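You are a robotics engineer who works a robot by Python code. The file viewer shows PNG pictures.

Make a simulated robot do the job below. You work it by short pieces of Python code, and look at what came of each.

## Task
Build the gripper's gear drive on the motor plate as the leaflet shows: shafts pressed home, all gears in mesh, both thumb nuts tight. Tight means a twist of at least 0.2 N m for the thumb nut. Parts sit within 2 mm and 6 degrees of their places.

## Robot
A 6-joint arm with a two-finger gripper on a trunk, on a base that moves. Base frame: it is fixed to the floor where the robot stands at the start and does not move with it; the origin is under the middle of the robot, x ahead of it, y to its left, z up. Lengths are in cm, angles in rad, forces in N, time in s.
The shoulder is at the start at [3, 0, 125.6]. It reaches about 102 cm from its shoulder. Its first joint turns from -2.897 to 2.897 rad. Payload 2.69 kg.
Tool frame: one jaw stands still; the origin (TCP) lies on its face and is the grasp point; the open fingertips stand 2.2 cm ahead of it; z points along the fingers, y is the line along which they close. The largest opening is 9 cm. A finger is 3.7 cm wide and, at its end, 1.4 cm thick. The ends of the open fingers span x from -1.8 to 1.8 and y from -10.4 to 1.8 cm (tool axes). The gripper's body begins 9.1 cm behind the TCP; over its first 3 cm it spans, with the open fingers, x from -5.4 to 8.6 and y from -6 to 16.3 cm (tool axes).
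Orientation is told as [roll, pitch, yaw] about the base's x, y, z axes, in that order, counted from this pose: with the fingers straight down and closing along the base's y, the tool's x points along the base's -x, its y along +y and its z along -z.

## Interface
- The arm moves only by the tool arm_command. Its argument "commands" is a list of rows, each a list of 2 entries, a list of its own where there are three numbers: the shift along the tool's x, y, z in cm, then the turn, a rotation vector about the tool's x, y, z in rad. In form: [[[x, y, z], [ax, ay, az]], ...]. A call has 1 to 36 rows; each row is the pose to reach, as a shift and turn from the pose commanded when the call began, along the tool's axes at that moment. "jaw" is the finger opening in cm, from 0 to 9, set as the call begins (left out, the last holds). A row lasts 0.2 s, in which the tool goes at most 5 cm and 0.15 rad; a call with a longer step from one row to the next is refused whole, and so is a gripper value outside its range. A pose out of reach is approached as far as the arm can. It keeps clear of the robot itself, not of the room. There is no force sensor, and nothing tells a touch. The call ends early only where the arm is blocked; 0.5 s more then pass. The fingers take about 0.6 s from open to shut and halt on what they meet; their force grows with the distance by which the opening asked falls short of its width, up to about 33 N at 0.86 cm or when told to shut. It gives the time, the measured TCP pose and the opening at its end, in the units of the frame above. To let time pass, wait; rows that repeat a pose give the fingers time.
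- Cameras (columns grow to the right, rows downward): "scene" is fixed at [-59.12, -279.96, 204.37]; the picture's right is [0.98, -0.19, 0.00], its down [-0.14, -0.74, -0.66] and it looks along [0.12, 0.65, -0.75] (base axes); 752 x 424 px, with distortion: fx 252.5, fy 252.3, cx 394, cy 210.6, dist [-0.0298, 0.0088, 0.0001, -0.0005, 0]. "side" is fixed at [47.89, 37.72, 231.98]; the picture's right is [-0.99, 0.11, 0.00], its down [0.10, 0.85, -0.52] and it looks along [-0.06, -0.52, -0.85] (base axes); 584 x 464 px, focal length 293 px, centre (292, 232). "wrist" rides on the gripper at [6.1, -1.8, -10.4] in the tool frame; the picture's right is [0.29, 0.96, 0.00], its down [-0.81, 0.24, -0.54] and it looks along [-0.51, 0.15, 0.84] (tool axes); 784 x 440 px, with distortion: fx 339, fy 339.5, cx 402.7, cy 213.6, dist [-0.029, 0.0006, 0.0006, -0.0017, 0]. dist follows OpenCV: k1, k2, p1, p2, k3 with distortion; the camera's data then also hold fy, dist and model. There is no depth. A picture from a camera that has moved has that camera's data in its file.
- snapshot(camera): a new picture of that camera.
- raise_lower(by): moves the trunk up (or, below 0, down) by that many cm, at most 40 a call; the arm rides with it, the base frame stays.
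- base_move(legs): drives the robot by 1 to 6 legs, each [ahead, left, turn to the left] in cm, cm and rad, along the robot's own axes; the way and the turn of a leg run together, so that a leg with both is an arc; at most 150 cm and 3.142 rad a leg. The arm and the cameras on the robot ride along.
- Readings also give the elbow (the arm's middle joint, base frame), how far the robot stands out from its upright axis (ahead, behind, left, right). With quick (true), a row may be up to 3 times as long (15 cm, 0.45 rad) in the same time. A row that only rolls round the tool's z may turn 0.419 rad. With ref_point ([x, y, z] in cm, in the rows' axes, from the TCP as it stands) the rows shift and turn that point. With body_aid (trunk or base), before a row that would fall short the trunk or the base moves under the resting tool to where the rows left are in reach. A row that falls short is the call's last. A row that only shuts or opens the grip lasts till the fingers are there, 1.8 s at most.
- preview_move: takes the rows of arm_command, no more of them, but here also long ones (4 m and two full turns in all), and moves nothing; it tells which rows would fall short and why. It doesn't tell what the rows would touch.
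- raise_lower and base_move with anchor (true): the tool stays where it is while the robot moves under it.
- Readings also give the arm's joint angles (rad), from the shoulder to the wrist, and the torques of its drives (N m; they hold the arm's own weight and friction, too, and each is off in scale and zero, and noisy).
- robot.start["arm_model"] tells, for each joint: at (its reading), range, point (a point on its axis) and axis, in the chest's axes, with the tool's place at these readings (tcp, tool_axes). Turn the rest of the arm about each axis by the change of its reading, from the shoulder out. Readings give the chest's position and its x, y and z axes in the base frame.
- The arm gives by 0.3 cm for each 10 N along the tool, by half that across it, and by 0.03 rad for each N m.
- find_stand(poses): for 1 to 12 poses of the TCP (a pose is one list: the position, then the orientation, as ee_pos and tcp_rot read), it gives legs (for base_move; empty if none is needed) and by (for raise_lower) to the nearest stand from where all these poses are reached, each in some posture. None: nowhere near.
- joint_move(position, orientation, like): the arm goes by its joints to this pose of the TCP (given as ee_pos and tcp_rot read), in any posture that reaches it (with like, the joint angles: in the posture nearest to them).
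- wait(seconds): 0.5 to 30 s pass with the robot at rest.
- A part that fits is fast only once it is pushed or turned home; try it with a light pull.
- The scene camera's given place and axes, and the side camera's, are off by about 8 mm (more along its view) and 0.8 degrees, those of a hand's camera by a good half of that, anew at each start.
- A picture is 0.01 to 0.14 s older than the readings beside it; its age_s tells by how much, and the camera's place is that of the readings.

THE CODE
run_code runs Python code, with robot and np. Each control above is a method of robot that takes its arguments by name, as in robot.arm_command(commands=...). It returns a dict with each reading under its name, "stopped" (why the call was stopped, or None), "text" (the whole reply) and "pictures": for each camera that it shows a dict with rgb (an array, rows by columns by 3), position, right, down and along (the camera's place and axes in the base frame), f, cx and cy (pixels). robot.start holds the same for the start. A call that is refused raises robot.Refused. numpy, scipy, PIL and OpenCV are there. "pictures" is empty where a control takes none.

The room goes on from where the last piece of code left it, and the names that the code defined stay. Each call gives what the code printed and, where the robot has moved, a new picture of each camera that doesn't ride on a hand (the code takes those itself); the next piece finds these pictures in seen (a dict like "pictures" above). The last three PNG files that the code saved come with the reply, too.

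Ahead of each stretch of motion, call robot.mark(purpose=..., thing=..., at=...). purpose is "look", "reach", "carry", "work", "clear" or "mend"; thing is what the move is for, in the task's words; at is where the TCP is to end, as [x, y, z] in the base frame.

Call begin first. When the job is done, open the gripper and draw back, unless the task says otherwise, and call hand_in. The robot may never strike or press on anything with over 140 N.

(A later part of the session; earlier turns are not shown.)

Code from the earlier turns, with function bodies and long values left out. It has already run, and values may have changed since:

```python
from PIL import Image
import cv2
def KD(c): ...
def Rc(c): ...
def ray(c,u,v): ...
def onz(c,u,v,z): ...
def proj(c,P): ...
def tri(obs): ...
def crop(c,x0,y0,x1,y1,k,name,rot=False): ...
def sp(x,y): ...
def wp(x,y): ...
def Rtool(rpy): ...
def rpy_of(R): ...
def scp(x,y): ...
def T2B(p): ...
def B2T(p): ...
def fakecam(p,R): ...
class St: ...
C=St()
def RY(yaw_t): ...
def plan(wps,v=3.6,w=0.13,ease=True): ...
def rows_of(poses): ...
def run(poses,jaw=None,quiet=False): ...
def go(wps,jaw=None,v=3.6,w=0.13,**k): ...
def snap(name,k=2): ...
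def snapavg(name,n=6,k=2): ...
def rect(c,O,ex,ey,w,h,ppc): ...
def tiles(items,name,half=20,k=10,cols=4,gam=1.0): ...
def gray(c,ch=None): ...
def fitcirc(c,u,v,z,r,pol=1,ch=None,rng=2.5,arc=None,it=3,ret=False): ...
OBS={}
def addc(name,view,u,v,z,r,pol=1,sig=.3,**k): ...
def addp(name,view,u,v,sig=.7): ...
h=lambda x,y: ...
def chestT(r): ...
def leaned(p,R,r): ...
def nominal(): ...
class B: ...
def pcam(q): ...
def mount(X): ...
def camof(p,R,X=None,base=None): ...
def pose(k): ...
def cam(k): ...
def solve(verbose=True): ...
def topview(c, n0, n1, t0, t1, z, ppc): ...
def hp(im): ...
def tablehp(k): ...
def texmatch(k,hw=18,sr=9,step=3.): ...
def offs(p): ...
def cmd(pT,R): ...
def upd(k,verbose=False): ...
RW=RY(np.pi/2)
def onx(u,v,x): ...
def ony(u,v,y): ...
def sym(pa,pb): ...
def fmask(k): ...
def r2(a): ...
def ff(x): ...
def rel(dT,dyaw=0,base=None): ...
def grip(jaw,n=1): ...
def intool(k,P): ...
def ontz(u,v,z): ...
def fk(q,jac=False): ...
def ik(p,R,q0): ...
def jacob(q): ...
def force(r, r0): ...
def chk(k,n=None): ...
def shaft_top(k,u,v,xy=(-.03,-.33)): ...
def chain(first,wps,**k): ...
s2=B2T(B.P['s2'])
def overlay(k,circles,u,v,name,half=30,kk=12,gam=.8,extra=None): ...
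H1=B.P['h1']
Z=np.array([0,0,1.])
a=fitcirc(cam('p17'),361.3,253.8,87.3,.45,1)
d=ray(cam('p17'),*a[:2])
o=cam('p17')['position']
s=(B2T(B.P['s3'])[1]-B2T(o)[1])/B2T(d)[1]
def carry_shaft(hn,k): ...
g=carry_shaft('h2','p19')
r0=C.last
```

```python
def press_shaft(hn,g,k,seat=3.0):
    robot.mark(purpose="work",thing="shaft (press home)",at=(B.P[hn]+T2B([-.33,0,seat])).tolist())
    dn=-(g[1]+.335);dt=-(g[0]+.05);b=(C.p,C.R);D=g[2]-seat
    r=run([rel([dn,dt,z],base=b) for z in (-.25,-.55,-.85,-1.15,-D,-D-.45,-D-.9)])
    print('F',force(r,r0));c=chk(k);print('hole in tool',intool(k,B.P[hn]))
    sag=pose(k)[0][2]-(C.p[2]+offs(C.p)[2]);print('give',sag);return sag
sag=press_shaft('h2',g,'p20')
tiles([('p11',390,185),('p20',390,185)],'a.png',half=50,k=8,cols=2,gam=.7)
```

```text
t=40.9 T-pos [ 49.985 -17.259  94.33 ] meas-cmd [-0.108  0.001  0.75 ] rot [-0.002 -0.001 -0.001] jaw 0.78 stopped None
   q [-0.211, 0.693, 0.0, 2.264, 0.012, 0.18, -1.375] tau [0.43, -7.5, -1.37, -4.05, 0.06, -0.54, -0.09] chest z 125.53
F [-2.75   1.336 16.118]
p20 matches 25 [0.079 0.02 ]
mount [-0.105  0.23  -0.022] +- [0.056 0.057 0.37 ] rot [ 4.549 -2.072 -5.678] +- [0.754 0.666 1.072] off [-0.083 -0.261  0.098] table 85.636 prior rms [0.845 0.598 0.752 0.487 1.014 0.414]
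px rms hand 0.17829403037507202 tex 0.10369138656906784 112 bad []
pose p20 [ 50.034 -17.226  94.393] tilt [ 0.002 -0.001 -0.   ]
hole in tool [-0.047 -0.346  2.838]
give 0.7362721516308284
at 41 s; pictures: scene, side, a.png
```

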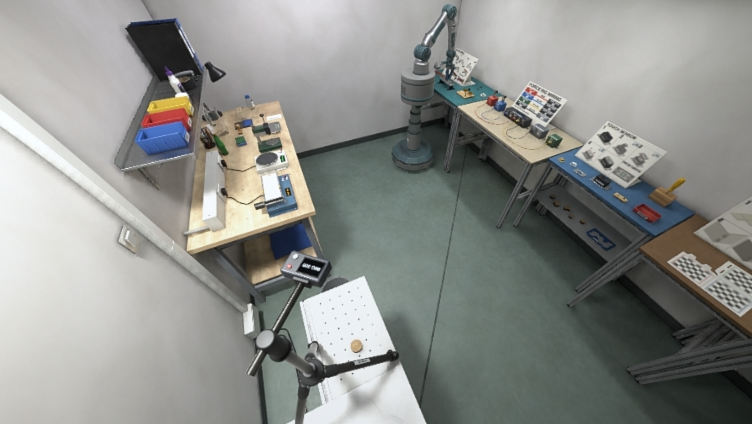

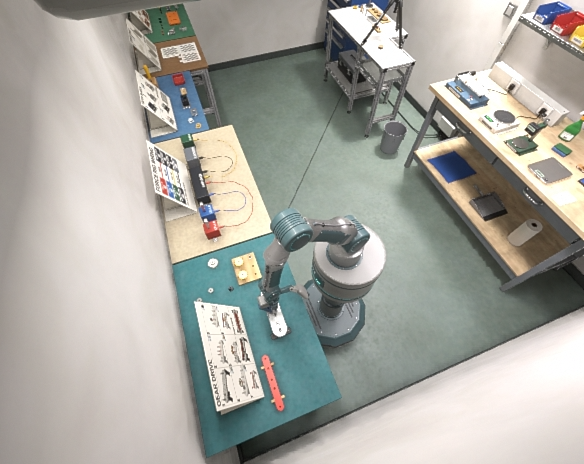

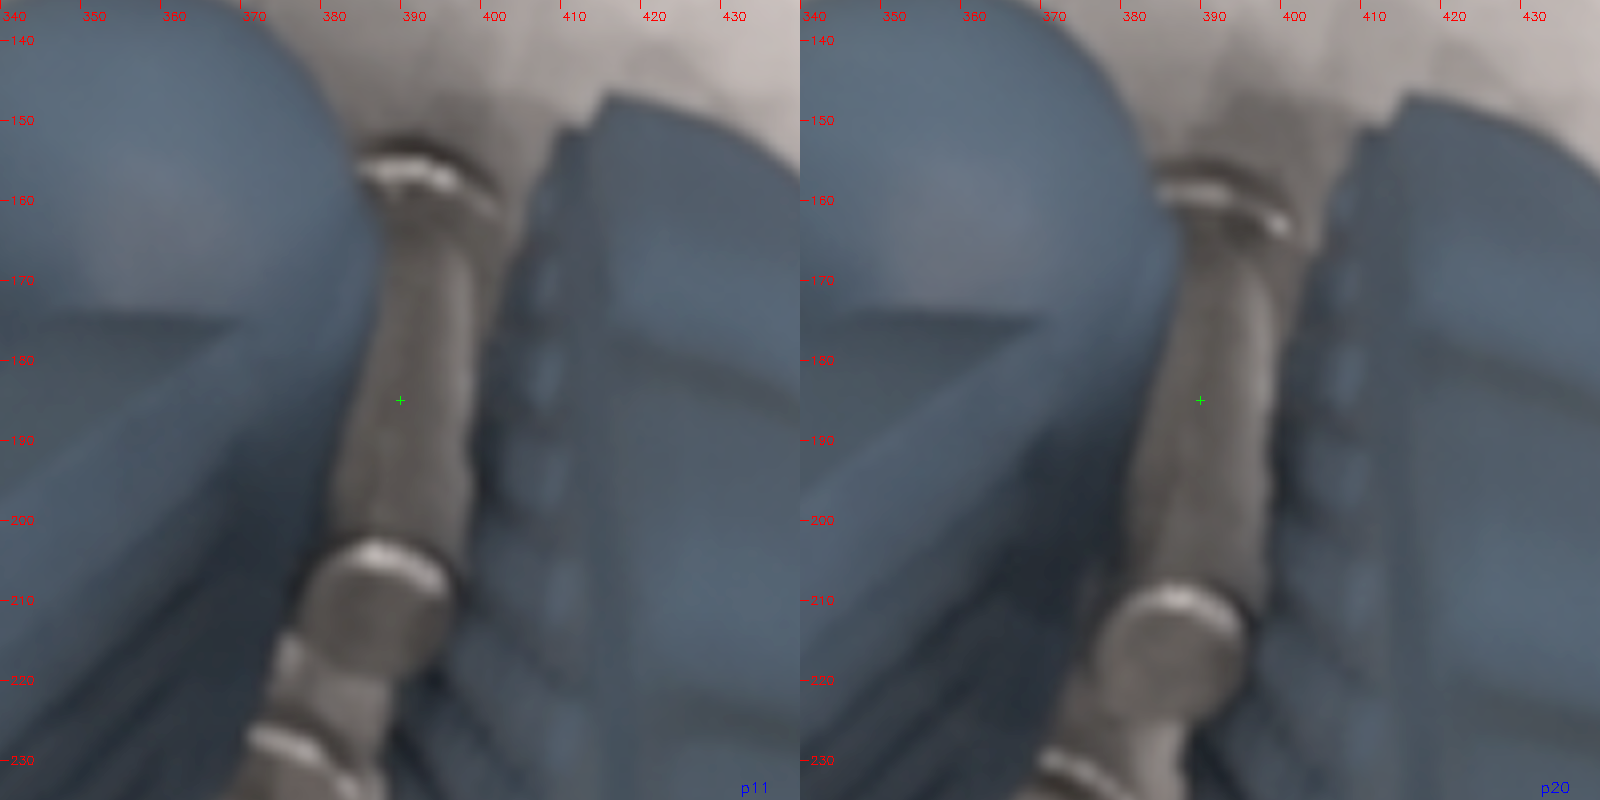

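```python
def autoadd(n,k,rr,pol=1,**kw):
    u,v=proj(cam(k),B.P[n])[0];return addc(n,k,u,v,B.P[n][2],rr,pol,rng=1.5,**kw)
for k in ['p10','p11','p12','p13','p14','p15']: autoadd('h2',k,.49)
for k in ['p19','p20']: autoadd('h3',k,.49)
B.extra=lambda X,P:[(P['h1'][2]-P['h2'][2])/.005,(P['h3'][2]-P['h2'][2])/.005,np.cross(P['h1']-P['h2'],P['h3']-P['h2'])[2]/8/.005]
solve(False)
for n in ['h1','h2','h3']: print(n,B2T(B.P[n]))
T=[]
for k,hn in [('p11','h1'),('p14','h1'),('p20','h2')]:
    H=B.P[hn];print(k,intool(k,H));T.append(overlay(k,[(H,.65,(255,0,0)),(H+.4*Z,.65,(0,255,0)),(H+3.6*Z,.4,(0,0,255))],388,195,None,half=48,kk=7))
Image.fromarray(np.hstack(T)).save('a.png')
```

```text
h2 p10 [412.644  78.517   0.488   0.091]
h2 p11 [414.022  81.573   0.494   0.098]
h2 p12 [414.716  83.862   0.488   0.097]
h2 p13 [414.196  82.397   0.494   0.098]
h2 p14 [415.379  87.279   0.492   0.097]
h2 p15 [415.464  87.221   0.498   0.098]
h3 p19 [421.31   43.502   0.489   0.094]
h3 p20 [424.055  49.584   0.494   0.094]
mount [-0.105  0.232 -0.024] +- [0.056 0.056 0.37 ] rot [ 4.54  -2.074 -5.666] +- [0.744 0.665 1.066] off [-0.082 -0.26   0.098] table 85.637 prior rms [0.841 0.602 0.764 0.488 1.012 0.411]
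px rms hand 0.17628827822060536 tex 0.10352246547347477 112 bad []
h1 [ 50.364 -13.506  91.555]
h2 [ 50.38  -17.17   91.555]
h3 [ 50.401 -22.027  91.555]
p11 [-0.07  -0.342  3.126]
p14 [-0.067 -0.326  2.148]
p20 [-0.057 -0.344  2.837]
at 41 s; pictures: none, as the robot has not moved
```

View /workdir/runs/start0/a.png

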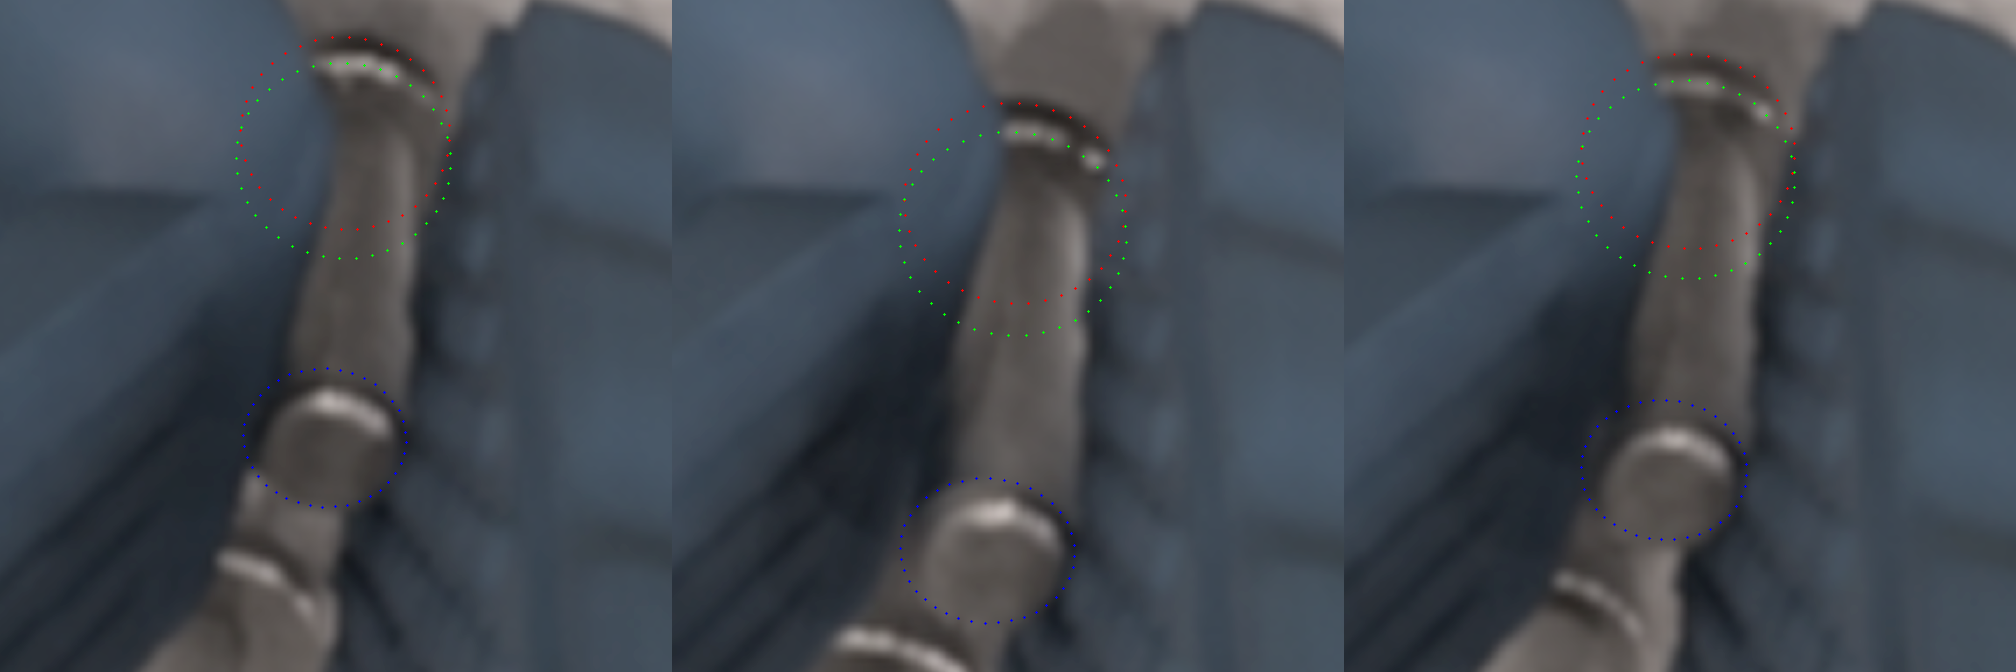

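```python
r=run([rel([0,0,-.2]),rel([0,0,-.4])]);print('F',force(r,r0));c=chk('p21')
sag=pose('p21')[0][2]-(C.p[2]+offs(C.p)[2]);print('give',sag)
r=run([rel([0,0,z]) for z in (.5,sag,sag+.15)]);print('F',force(r,r0));c=chk('p22')
def shaft_ov(ks,hn,name):
    T=[]
    for k in ks:
        H=B.P[hn];print(k,intool(k,H));T.append(overlay(k,[(H,.65,(255,0,0)),(H+.4*Z,.65,(0,255,0)),(H+3.6*Z,.4,(0,0,255))],388,195,None,half=48,kk=7))
    Image.fromarray(np.hstack(T)).save(name)
for k in ['p21','p22']: autoadd('h3',k,.49)
solve(False)
shaft_ov(['p20','p21','p22'],'h2','s2.png')
```

```text
t=41.5 T-pos [ 50.045 -17.14   93.96 ] meas-cmd [-0.048  0.12   0.78 ] rot [-0.004 -0.001 -0.001] jaw 0.78 stopped None
   q [-0.213, 0.702, 0.0, 2.26, 0.009, 0.176, -1.37] tau [-0.75, -7.15, -1.75, -4.03, -0.06, -0.94, -0.06] chest z 125.52
F [-3.058 -1.492 18.181]
p21 matches 21 [0.178 0.043]
mount [-0.103  0.238 -0.024] +- [0.056 0.056 0.37 ] rot [ 4.446 -2.2   -5.882] +- [0.739 0.66  1.058] off [-0.079 -0.26   0.097] table 85.633 prior rms [0.849 0.588 0.788 0.498 0.988 0.402]
px rms hand 0.1756582487097853 tex 0.10527834795107083 112 bad []
pose p21 [ 50.039 -17.21   94.045] tilt [ 0.002 -0.001 -0.001]
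give 0.7923211146186162
t=42.2 T-pos [ 50.058 -17.133  93.95 ] meas-cmd [-0.036  0.128 -0.172] rot [-0.004  0.001 -0.001] jaw 0.78 stopped None
   q [-0.213, 0.698, 0.0, 2.265, 0.012, 0.176, -1.375] tau [-0.45, -14.67, -1.36, -4.48, -0.06, -0.09, -0.08] chest z 125.56
F [ 0.067 -0.154 -3.514]
p22 matches 27 [-0.092  0.264]
mount [-0.101  0.245 -0.01 ] +- [0.056 0.056 0.37 ] rot [ 4.316 -2.277 -6.062] +- [0.734 0.656 1.051] off [-0.076 -0.26   0.097] table 85.618 prior rms [0.857 0.582 0.823 0.488 0.967 0.393]
px rms hand 0.17508203277068268 tex 0.11029592816589684 112 bad []
pose p22 [ 50.047 -17.206  94.033] tilt [ 0.002  0.001 -0.001]
h3 p21 [425.156  49.923   0.494   0.09 ]
h3 p22 [425.412  50.042   0.496   0.094]
mount [-0.101  0.244 -0.009] +- [0.056 0.056 0.37 ] rot [ 4.342 -2.275 -6.055] +- [0.734 0.656 1.051] off [-0.077 -0.261  0.097] table 85.617 prior rms [0.855 0.585 0.818 0.496 0.967 0.394]
px rms hand 0.17508020472336308 tex 0.11062509229378747 112 bad []
p20 [-0.048 -0.34   2.852]
p21 [-0.026 -0.333  2.506]
p22 [-0.023 -0.332  2.493]
at 42 s; pictures: scene, side
```

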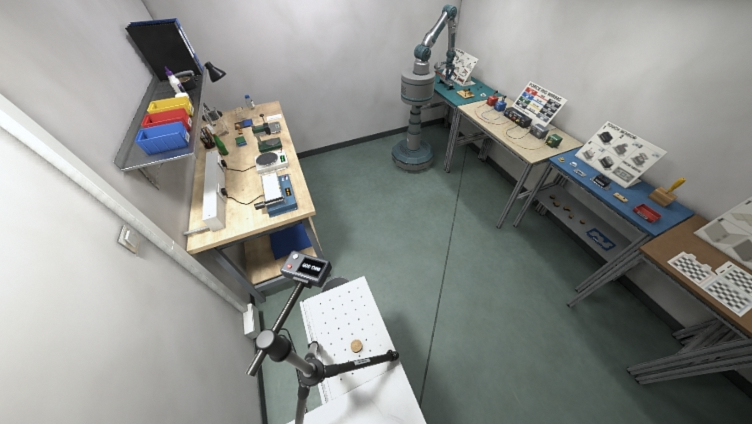

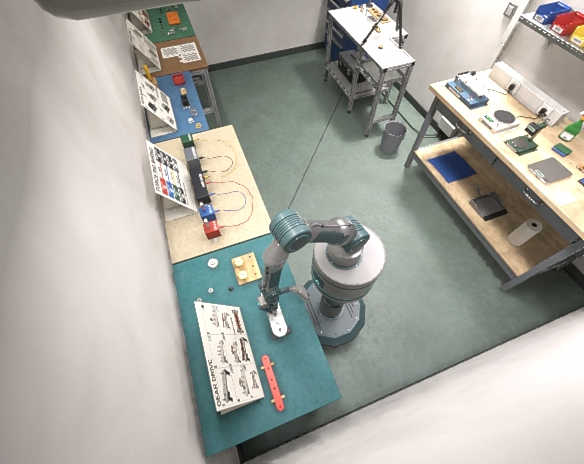

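View /workdir/runs/start0/s2.png

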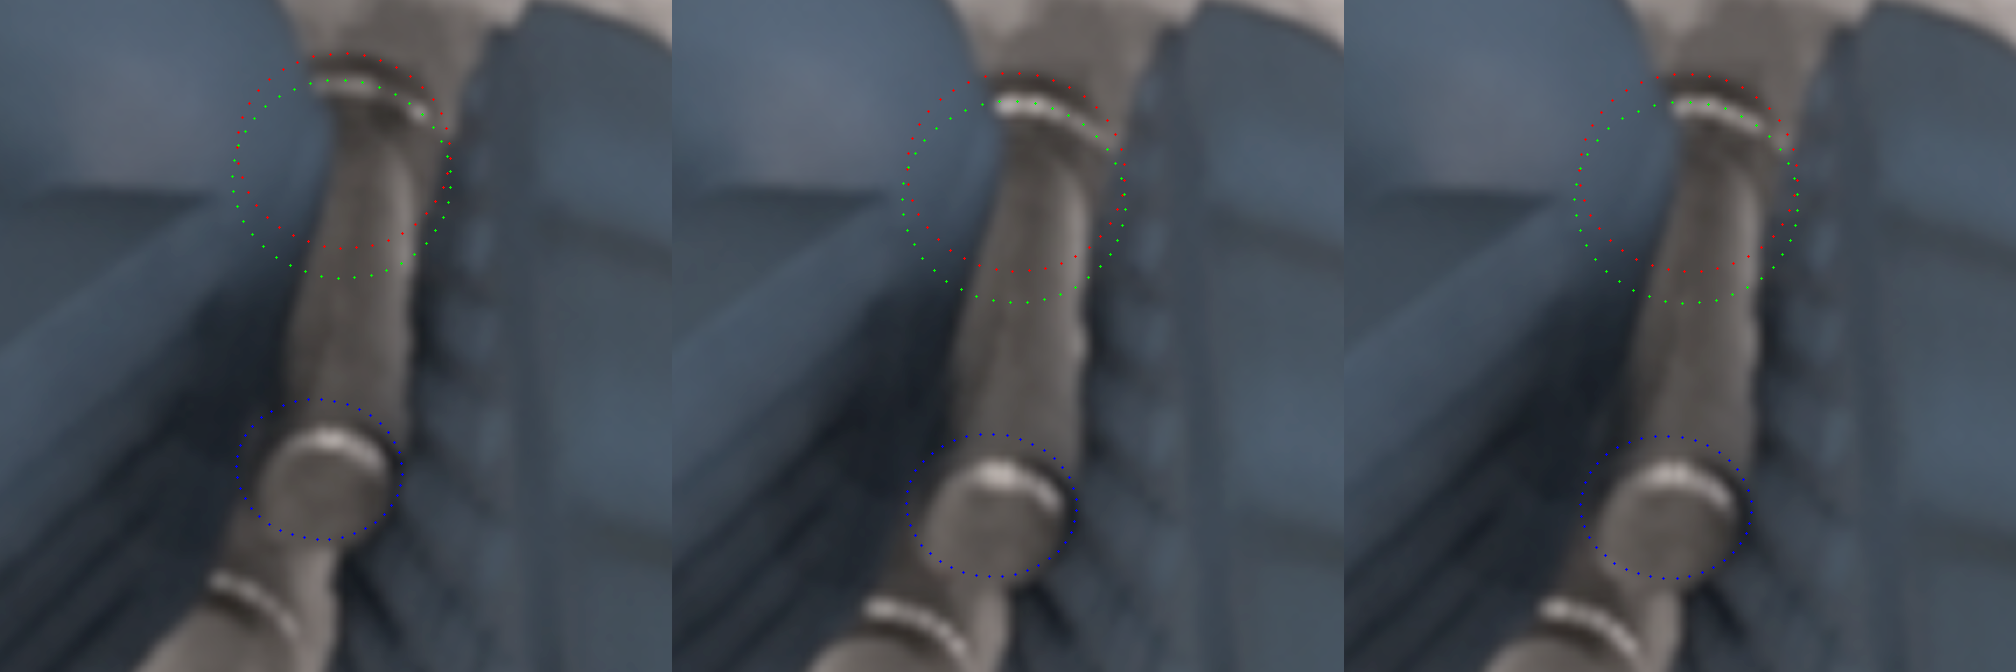

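```python
robot.mark(purpose="clear",thing="shaft",at=(C.p+T2B([-.25,0,4])).tolist())
r=run([rel([0,0,-.15]),rel([-.08,0,-.12]),rel([-.15,0,.2]),rel([-.2,0,1.6]),rel([-.2,0,4.0])],jaw=1.5)
s1=B2T(B.P['s1'])
robot.mark(purpose="reach",thing="shaft",at=T2B([s1[0]-.33,s1[1],90.2]).tolist())
r=go([cmd([50.3,-22,99.8],RW),cmd([51.3,-33,99.8],RW),cmd([s1[0]-.65,-46,97],RW),cmd([s1[0]-.65,s1[1],94.3],RW),cmd([s1[0]-.65,s1[1],92],RW),cmd([s1[0]-.62,s1[1],90.25],RW)],v=3.2)
c=snapavg('p23');upd('p23')
L=[autoadd('s1','p23',.39,ch=[1,0,0]),autoadd('y1','p23',.44)];solve(False)
g=intool('p23',B.P['s1']);print(g)
```

```text
t=43.7 T-pos [ 49.723 -17.112  98.11 ] meas-cmd [-0.171  0.148 -0.012] rot [-0.004 -0.001 -0.001] jaw 1.52 stopped None
   q [-0.215, 0.588, 0.0, 2.288, 0.007, 0.264, -1.367] tau [-0.43, -12.54, -1.36, -4.64, 0.06, 0.22, 0.0] chest z 125.59
t=47.5 T-pos [ 52.256 -49.668  90.45 ] meas-cmd [-0.083  0.04   0.273] rot [-0.003  0.001  0.002] jaw 1.52 stopped None
   q [0.525, 0.855, 0.0, 2.004, 0.0, 0.278, -2.101] tau [0.09, -16.38, -1.31, -4.81, -0.01, 0.15, -0.09] chest z 125.6
p23 matches 26 [-0.028  0.149]
mount [-0.133  0.252 -0.014] +- [0.054 0.054 0.37 ] rot [ 4.223 -2.498 -5.247] +- [0.703 0.626 0.965] off [-0.099 -0.258  0.1  ] table 85.623 prior rms [0.856 0.572 0.817 0.504 1.039 0.398]
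px rms hand 0.17395849324273094 tex 0.11290655552986095 118 bad []
pose p23 [ 52.259 -49.708  90.352] tilt [-0.002 -0.001  0.001]
s1 p23 [375.631 205.526   0.385   0.099]
y1 p23 [200.677 166.792   0.442   0.211]
mount [-0.132  0.248 -0.018] +- [0.054 0.054 0.37 ] rot [ 4.28  -2.476 -5.217] +- [0.697 0.625 0.964] off [-0.099 -0.258  0.1  ] table 85.626 prior rms [0.856 0.577 0.814 0.497 1.046 0.399]
px rms hand 0.19491832549522306 tex 0.11230560812288104 118 bad []
[-0.068 -0.679 -0.4  ]
at 47 s; pictures: scene, side, p23.png
```

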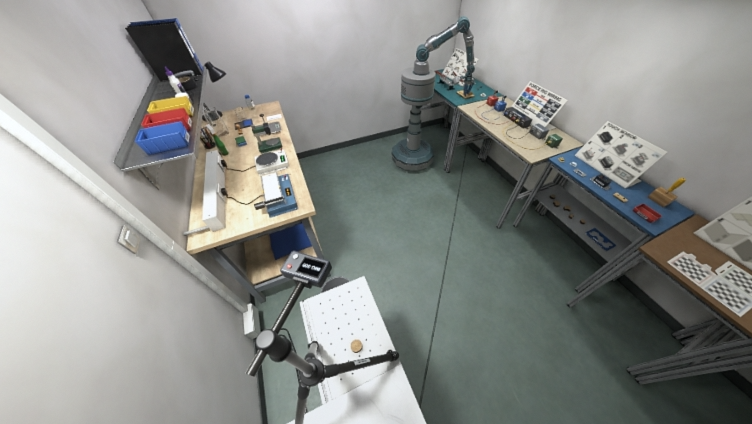

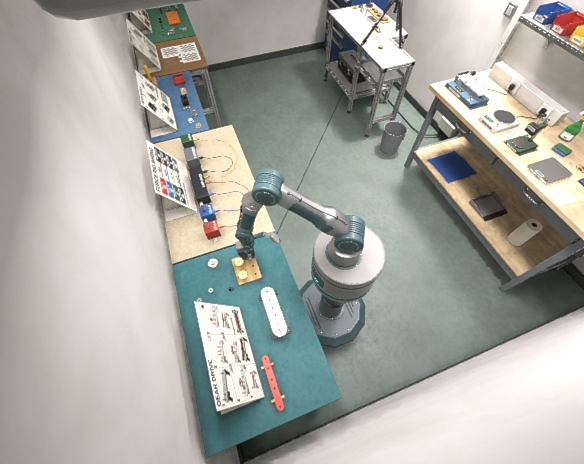

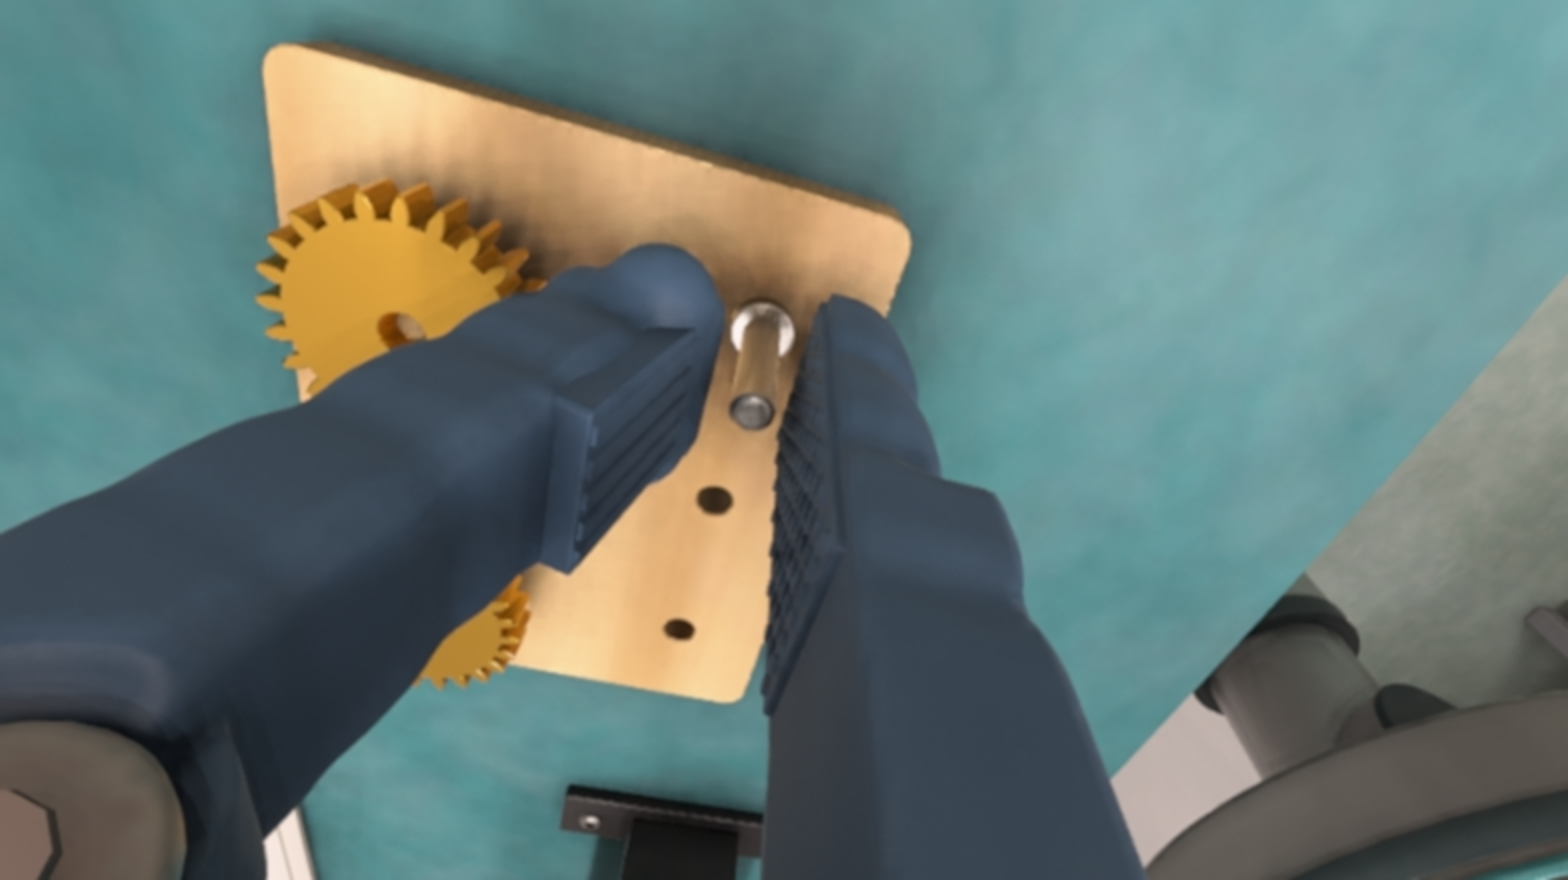

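```python
del OBS['y1']['p23']
r=run([rel([-g[1]-.34,0.02,-.15])]);r=grip(0)
c=chk('p24')
g=carry_shaft('h3','p25');r0=C.last
tiles([('p24',390,180),('p25',390,180)],'a.png',half=50,k=8,cols=2,gam=.7)
```

```text
t=48.1 T-pos [ 52.537 -49.737  90.28 ] meas-cmd [-0.141 -0.049  0.253] rot [-0.002  0.001  0.002] jaw 1.52 stopped None
   q [0.522, 0.864, 0.0, 1.993, 0.002, 0.281, -2.098] tau [-0.18, -16.03, -1.6, -5.0, 0.06, 0.17, -0.11] chest z 125.6
t=48.7 T-pos [ 52.36  -49.539  90.1  ] meas-cmd [-0.319  0.149  0.073] rot [-0.002  0.002  0.002] jaw 0.8 stopped None
   q [0.522, 0.864, 0.0, 1.993, 0.003, 0.281, -2.101] tau [0.14, -16.39, -1.58, -5.09, 0.03, 0.01, -0.05] chest z 125.6
p24 matches 29 [-0.072  0.22 ]
mount [-0.122  0.26  -0.018] +- [0.053 0.053 0.37 ] rot [ 4.141 -2.398 -5.437] +- [0.681 0.608 0.919] off [-0.102 -0.253  0.098] table 85.632 prior rms [0.88  0.577 0.812 0.485 1.037 0.391]
px rms hand 0.1892801294638478 tex 0.11310290455915606 123 bad []
pose p24 [ 52.501 -49.688  90.101] tilt [-0.     0.     0.001]
t=53.1 T-pos [ 50.106 -21.922  96.1  ] meas-cmd [0.056 0.177 0.104] rot [-0.003  0.002  0.003] jaw 0.8 stopped None
   q [-0.096, 0.641, 0.0, 2.295, -0.003, 0.204, -1.478] tau [0.42, -12.73, -1.3, -4.7, 0.01, 0.2, -0.05] chest z 125.61
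p25 matches 25 [-0.207  0.154]
mount [-0.125  0.255 -0.018] +- [0.052 0.053 0.37 ] rot [ 4.322 -2.358 -5.306] +- [0.671 0.597 0.91 ] off [-0.095 -0.243  0.089] table 85.638 prior rms [0.868 0.599 0.809 0.483 1.058 0.393]
px rms hand 0.19051777262352987 tex 0.11475937062834873 124 bad []
pose p25 [ 50.083 -21.919  96.011] tilt [-0.001  0.     0.001]
hole in tool [ 0.092 -0.295  4.454]
at 53 s; pictures: scene, side, a.png
```

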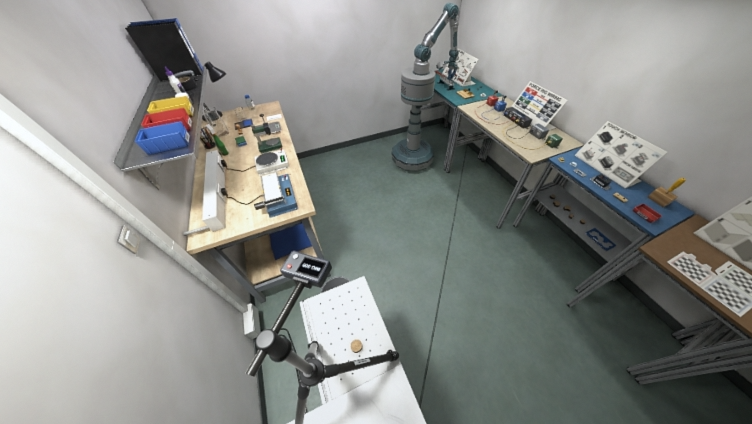

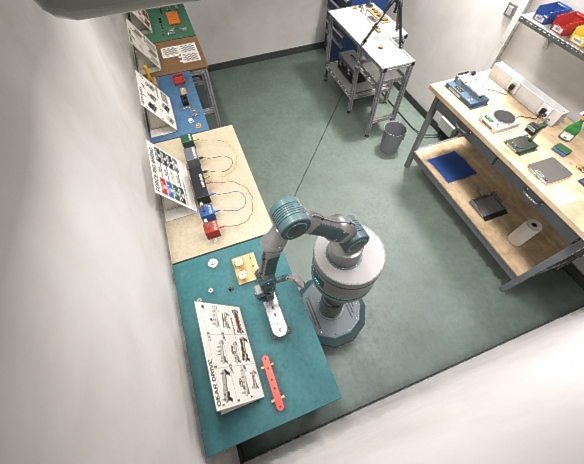

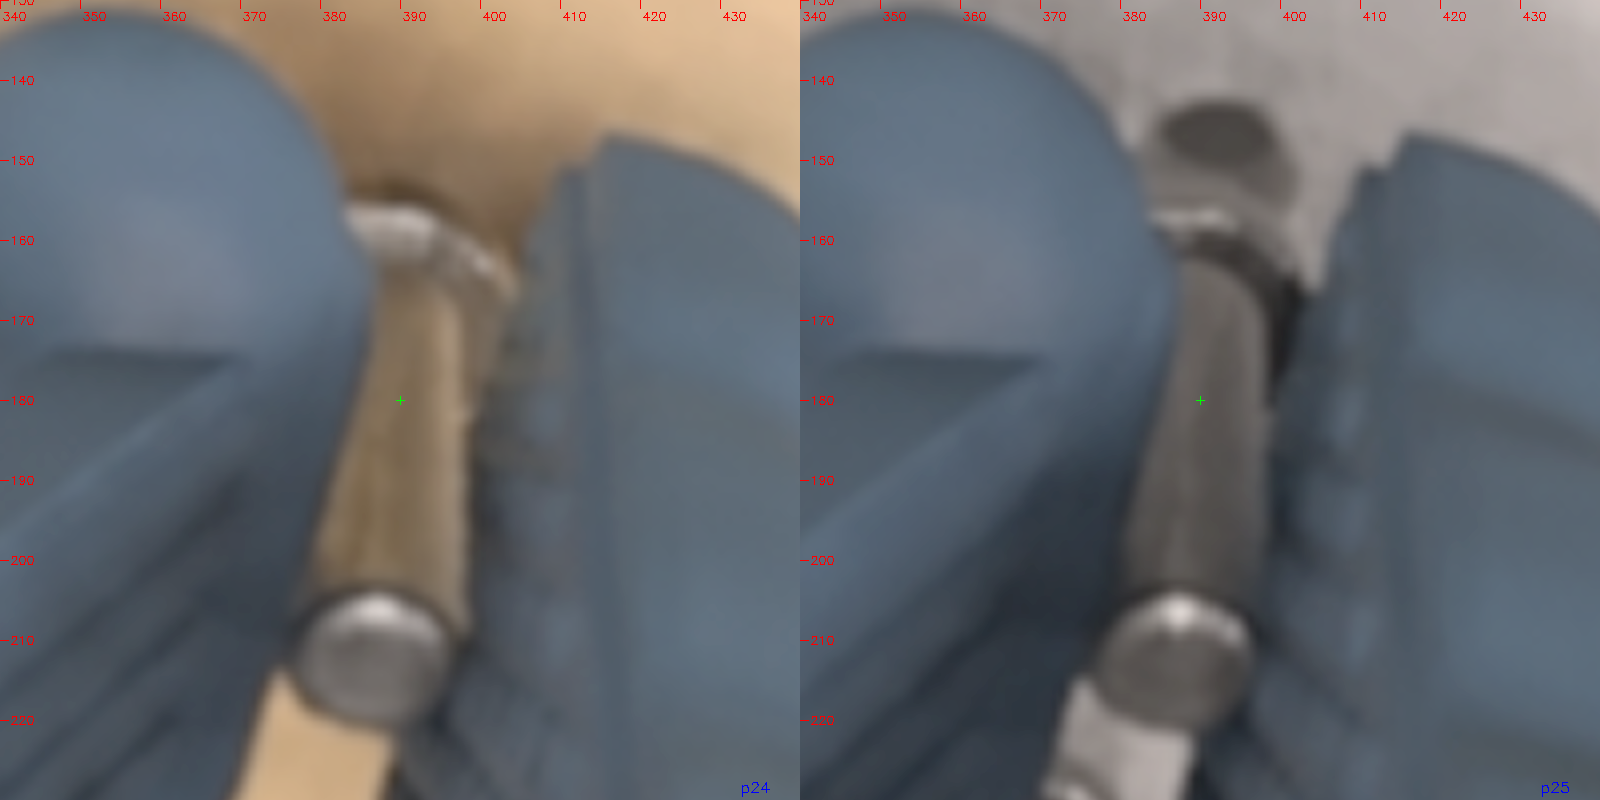

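```python
sag=press_shaft('h3',g,'p26',seat=2.75)
F=force(C.last,r0)
if intool('p26',B.P['h3'])[2]<3.0:
    r=run([rel([0,0,z]) for z in (.5,sag,sag+.15)]);print('F',force(r,r0));c=chk('p27');ks=['p26','p27']
else: ks=['p26']
shaft_ov(ks,'h3','s3.png')
```

```text
t=54.9 T-pos [ 49.971 -22.095  94.35 ] meas-cmd [-0.039  0.146  0.958] rot [-0.004 -0.003 -0.001] jaw 0.8 stopped None
   q [-0.091, 0.689, 0.0, 2.285, -0.002, 0.162, -1.485] tau [-0.06, -6.54, -1.11, -2.72, -0.08, -0.17, -0.1] chest z 125.61
F [-0.366 -1.087 16.881]
p26 matches 18 [ 0.033 -0.016]
mount [-0.126  0.254 -0.015] +- [0.052 0.053 0.37 ] rot [ 4.38  -2.443 -5.303] +- [0.667 0.589 0.906] off [-0.096 -0.243  0.089] table 85.634 prior rms [0.86  0.603 0.799 0.491 1.039 0.388]
px rms hand 0.18999222701317336 tex 0.11504965370350817 124 bad []
pose p26 [ 50.037 -22.115  94.281] tilt [-0.    -0.003  0.001]
hole in tool [-0.102 -0.331  2.727]
give 0.8213299591038634
t=55.6 T-pos [ 49.99 -22.1   94.34] meas-cmd [-0.02   0.141 -0.023] rot [-0.005  0.001  0.002] jaw 0.8 stopped None
   q [-0.091, 0.686, 0.0, 2.288, -0.002, 0.166, -1.484] tau [0.51, -14.15, -1.33, -3.44, -0.04, 0.2, -0.02] chest z 125.51
F [ 1.576  0.392 -3.987]
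p27 matches 21 [-0.269  0.164]
mount [-0.125  0.256 -0.018] +- [0.052 0.053 0.37 ] rot [ 4.418 -2.562 -5.324] +- [0.661 0.58  0.903] off [-0.096 -0.242  0.089] table 85.631 prior rms [0.854 0.611 0.796 0.481 1.021 0.385]
px rms hand 0.18795395795926734 tex 0.11713084580196664 124 bad []
pose p27 [ 50.069 -22.117  94.279] tilt [-0.001  0.002  0.002]
p26 [-0.098 -0.327  2.726]
p27 [-0.101 -0.309  2.722]
at 56 s; pictures: scene, side, s3.png
```

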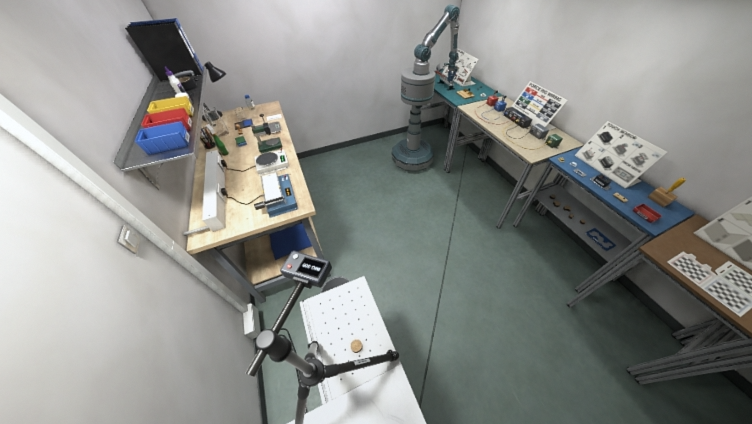

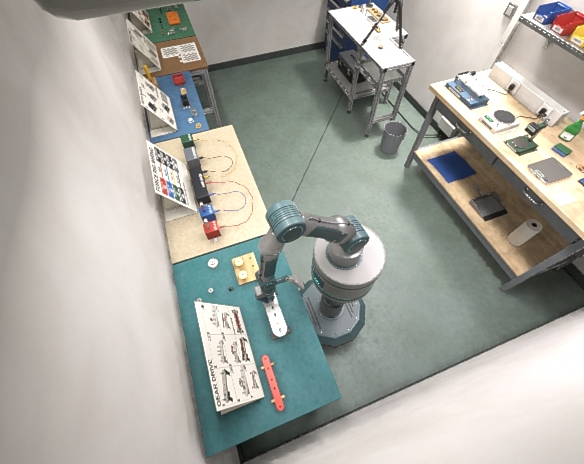

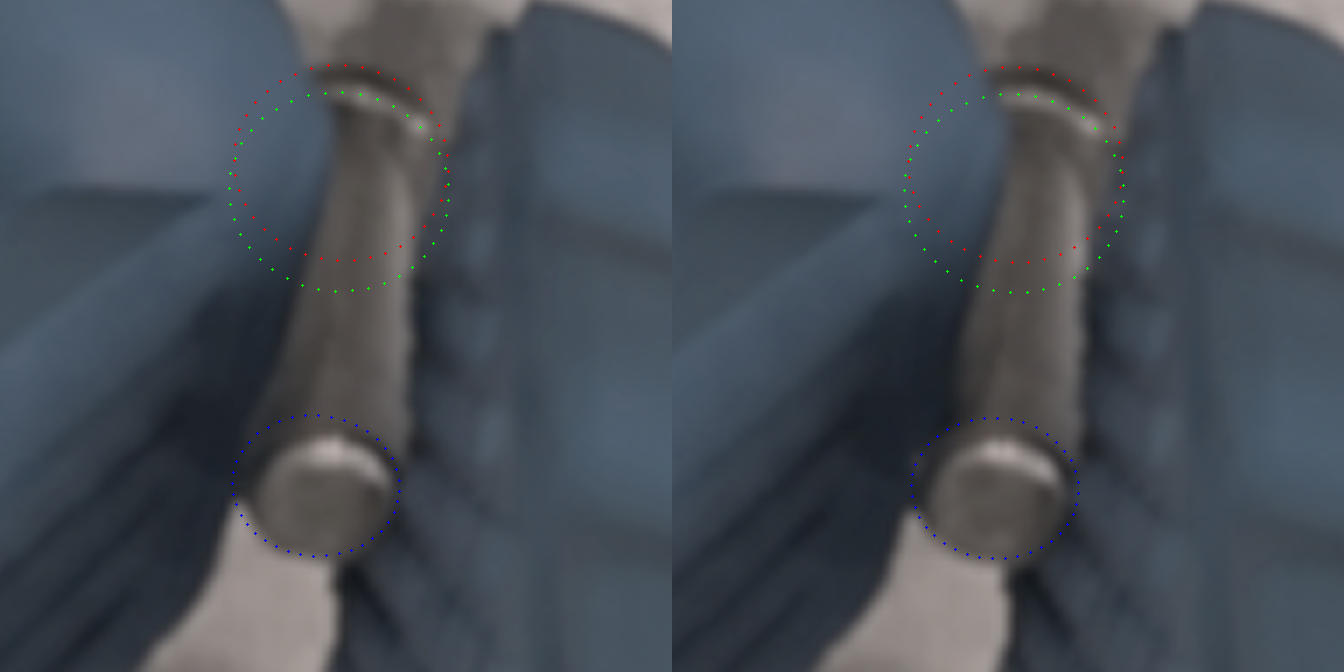

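```python
def topv(k,P,half,ppc,gam=1.,gain=1.):
    n,t,z=B2T(P);im=topview(cam(k),n-half,n+half,t-half,t+half,z,ppc).astype(np.float32)
    im=np.ascontiguousarray(np.clip(255*(gain*im/255)**gam,0,255).astype(np.uint8));m=int(half*ppc)
    cv2.drawMarker(im,(m,m),(255,0,0),cv2.MARKER_CROSS,9,1);cv2.putText(im,k,(4,14),0,.5,(255,0,0),1);return im
print(B2T(B.P['pin']),B2T(B.P['mt']))
Image.fromarray(np.vstack([np.hstack([topv(k,B.P['pin'],1.0,190,.7,2) for k in ['p1','p4','p5','p6','p7']]),np.hstack([topv(k,B.P['pin']-[0,0,1.3],1.9,100,.7,2) for k in ['p1','p4','p5','p6','p7']]),np.hstack([topv(k,B.P['mt'],1.0,190) for k in ['p3','p8','p9','p11','p15']])])).save('a.png')
tiles([(k,*proj(cam(k),B.P['mt']-[0,0,.8])[0]) for k in ['w0','p2','p3','p4','p8','p9','p11','p15']],'b.png',half=24,k=10,cols=4)
```

```text
[ 67.365 -36.502  87.744] [50.349 -9.573 93.879]
Traceback (most recent call last):
  File "code42", line 7, in <module>
    Image.fromarray(np.vstack([np.hstack([topv(k,B.P['pin'],1.0,190,.7,2) for k in ['p1','p4','p5','p6','p7']]),np.hstack([topv(k,B.P['pin']-[0,0,1.3],1.9,100,.7,2) for k in ['p1','p4','p5','p6','p7']]),np.hstack([topv(k,B.P['mt'],1.0,190) for k in ['p3','p8','p9','p11','p15']])])).save('a.png')
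                    ~~~~~~~~~^^^^^^^^^^^^^^^^^^^^^^^^^^^^^^^^^^^^^^^^^^^^^^^^^^^^^^^^^^^^^^^^^^^^^^^^^^^^^^^^^^^^^^^^^^^^^^^^^^^^^^^^^^^^^^^^^^^^^^^^^^^^^^^^^^^^^^^^^^^^^^^^^^^^^^^^^^^^^^^^^^^^^^^^^^^^^^^^^^^^^^^^^^^^^^^^^^^^^^^^^^^^^^^^^^^^^^^^^^^^^^^^^^^^^^^^^^^^^^^^^^^^^^^^^^^^
ValueError: all the input array dimensions except for the concatenation axis must match exactly, but along dimension 1, the array at index 0 has size 1900 and the array at index 1 has size 1895
at 56 s; pictures: none, as the robot has not moved
```

```python
def topv(k,P,half,size=380,gam=1.,gain=1.):
    c=cam(k);s=(np.arange(size)-size/2)/size*2*half;X,Y=np.meshgrid(s,s)
    Q=np.array(P)+X[...,None]*T2B([0,-1,0])+Y[...,None]*T2B([-1,0,0]);uv=pcam((Q-c['position'])@Rc(c).T).astype(np.float32)
    im=cv2.remap(c.get('f32',c['rgb'].astype(np.float32)),uv[...,0],uv[...,1],cv2.INTER_CUBIC)
    im=np.ascontiguousarray(np.clip(255*np.clip(gain*im/255,0,1)**gam,0,255).astype(np.uint8));m=size//2
    cv2.drawMarker(im,(m,m),(255,0,0),cv2.MARKER_CROSS,9,1);cv2.putText(im,k,(4,14),0,.5,(255,0,0),1);return im
Image.fromarray(np.vstack([np.hstack([topv(k,B.P['pin'],1.0,380,.7,2) for k in ['p1','p4','p5','p6','p7']]),np.hstack([topv(k,B.P['pin']-[0,0,1.3],1.9,380,.7,2) for k in ['p1','p4','p5','p6','p7']]),np.hstack([topv(k,B.P['mt'],1.0) for k in ['p3','p8','p9','p11','p15']])])).save('a.png')
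tiles([(k,*proj(cam(k),B.P['mt']-[0,0,.8])[0]) for k in ['w0','p2','p3','p4','p8','p9','p11','p15']],'b.png',half=24,k=10,cols=4)
```

```text
at 56 s; pictures: a.png, b.png
```

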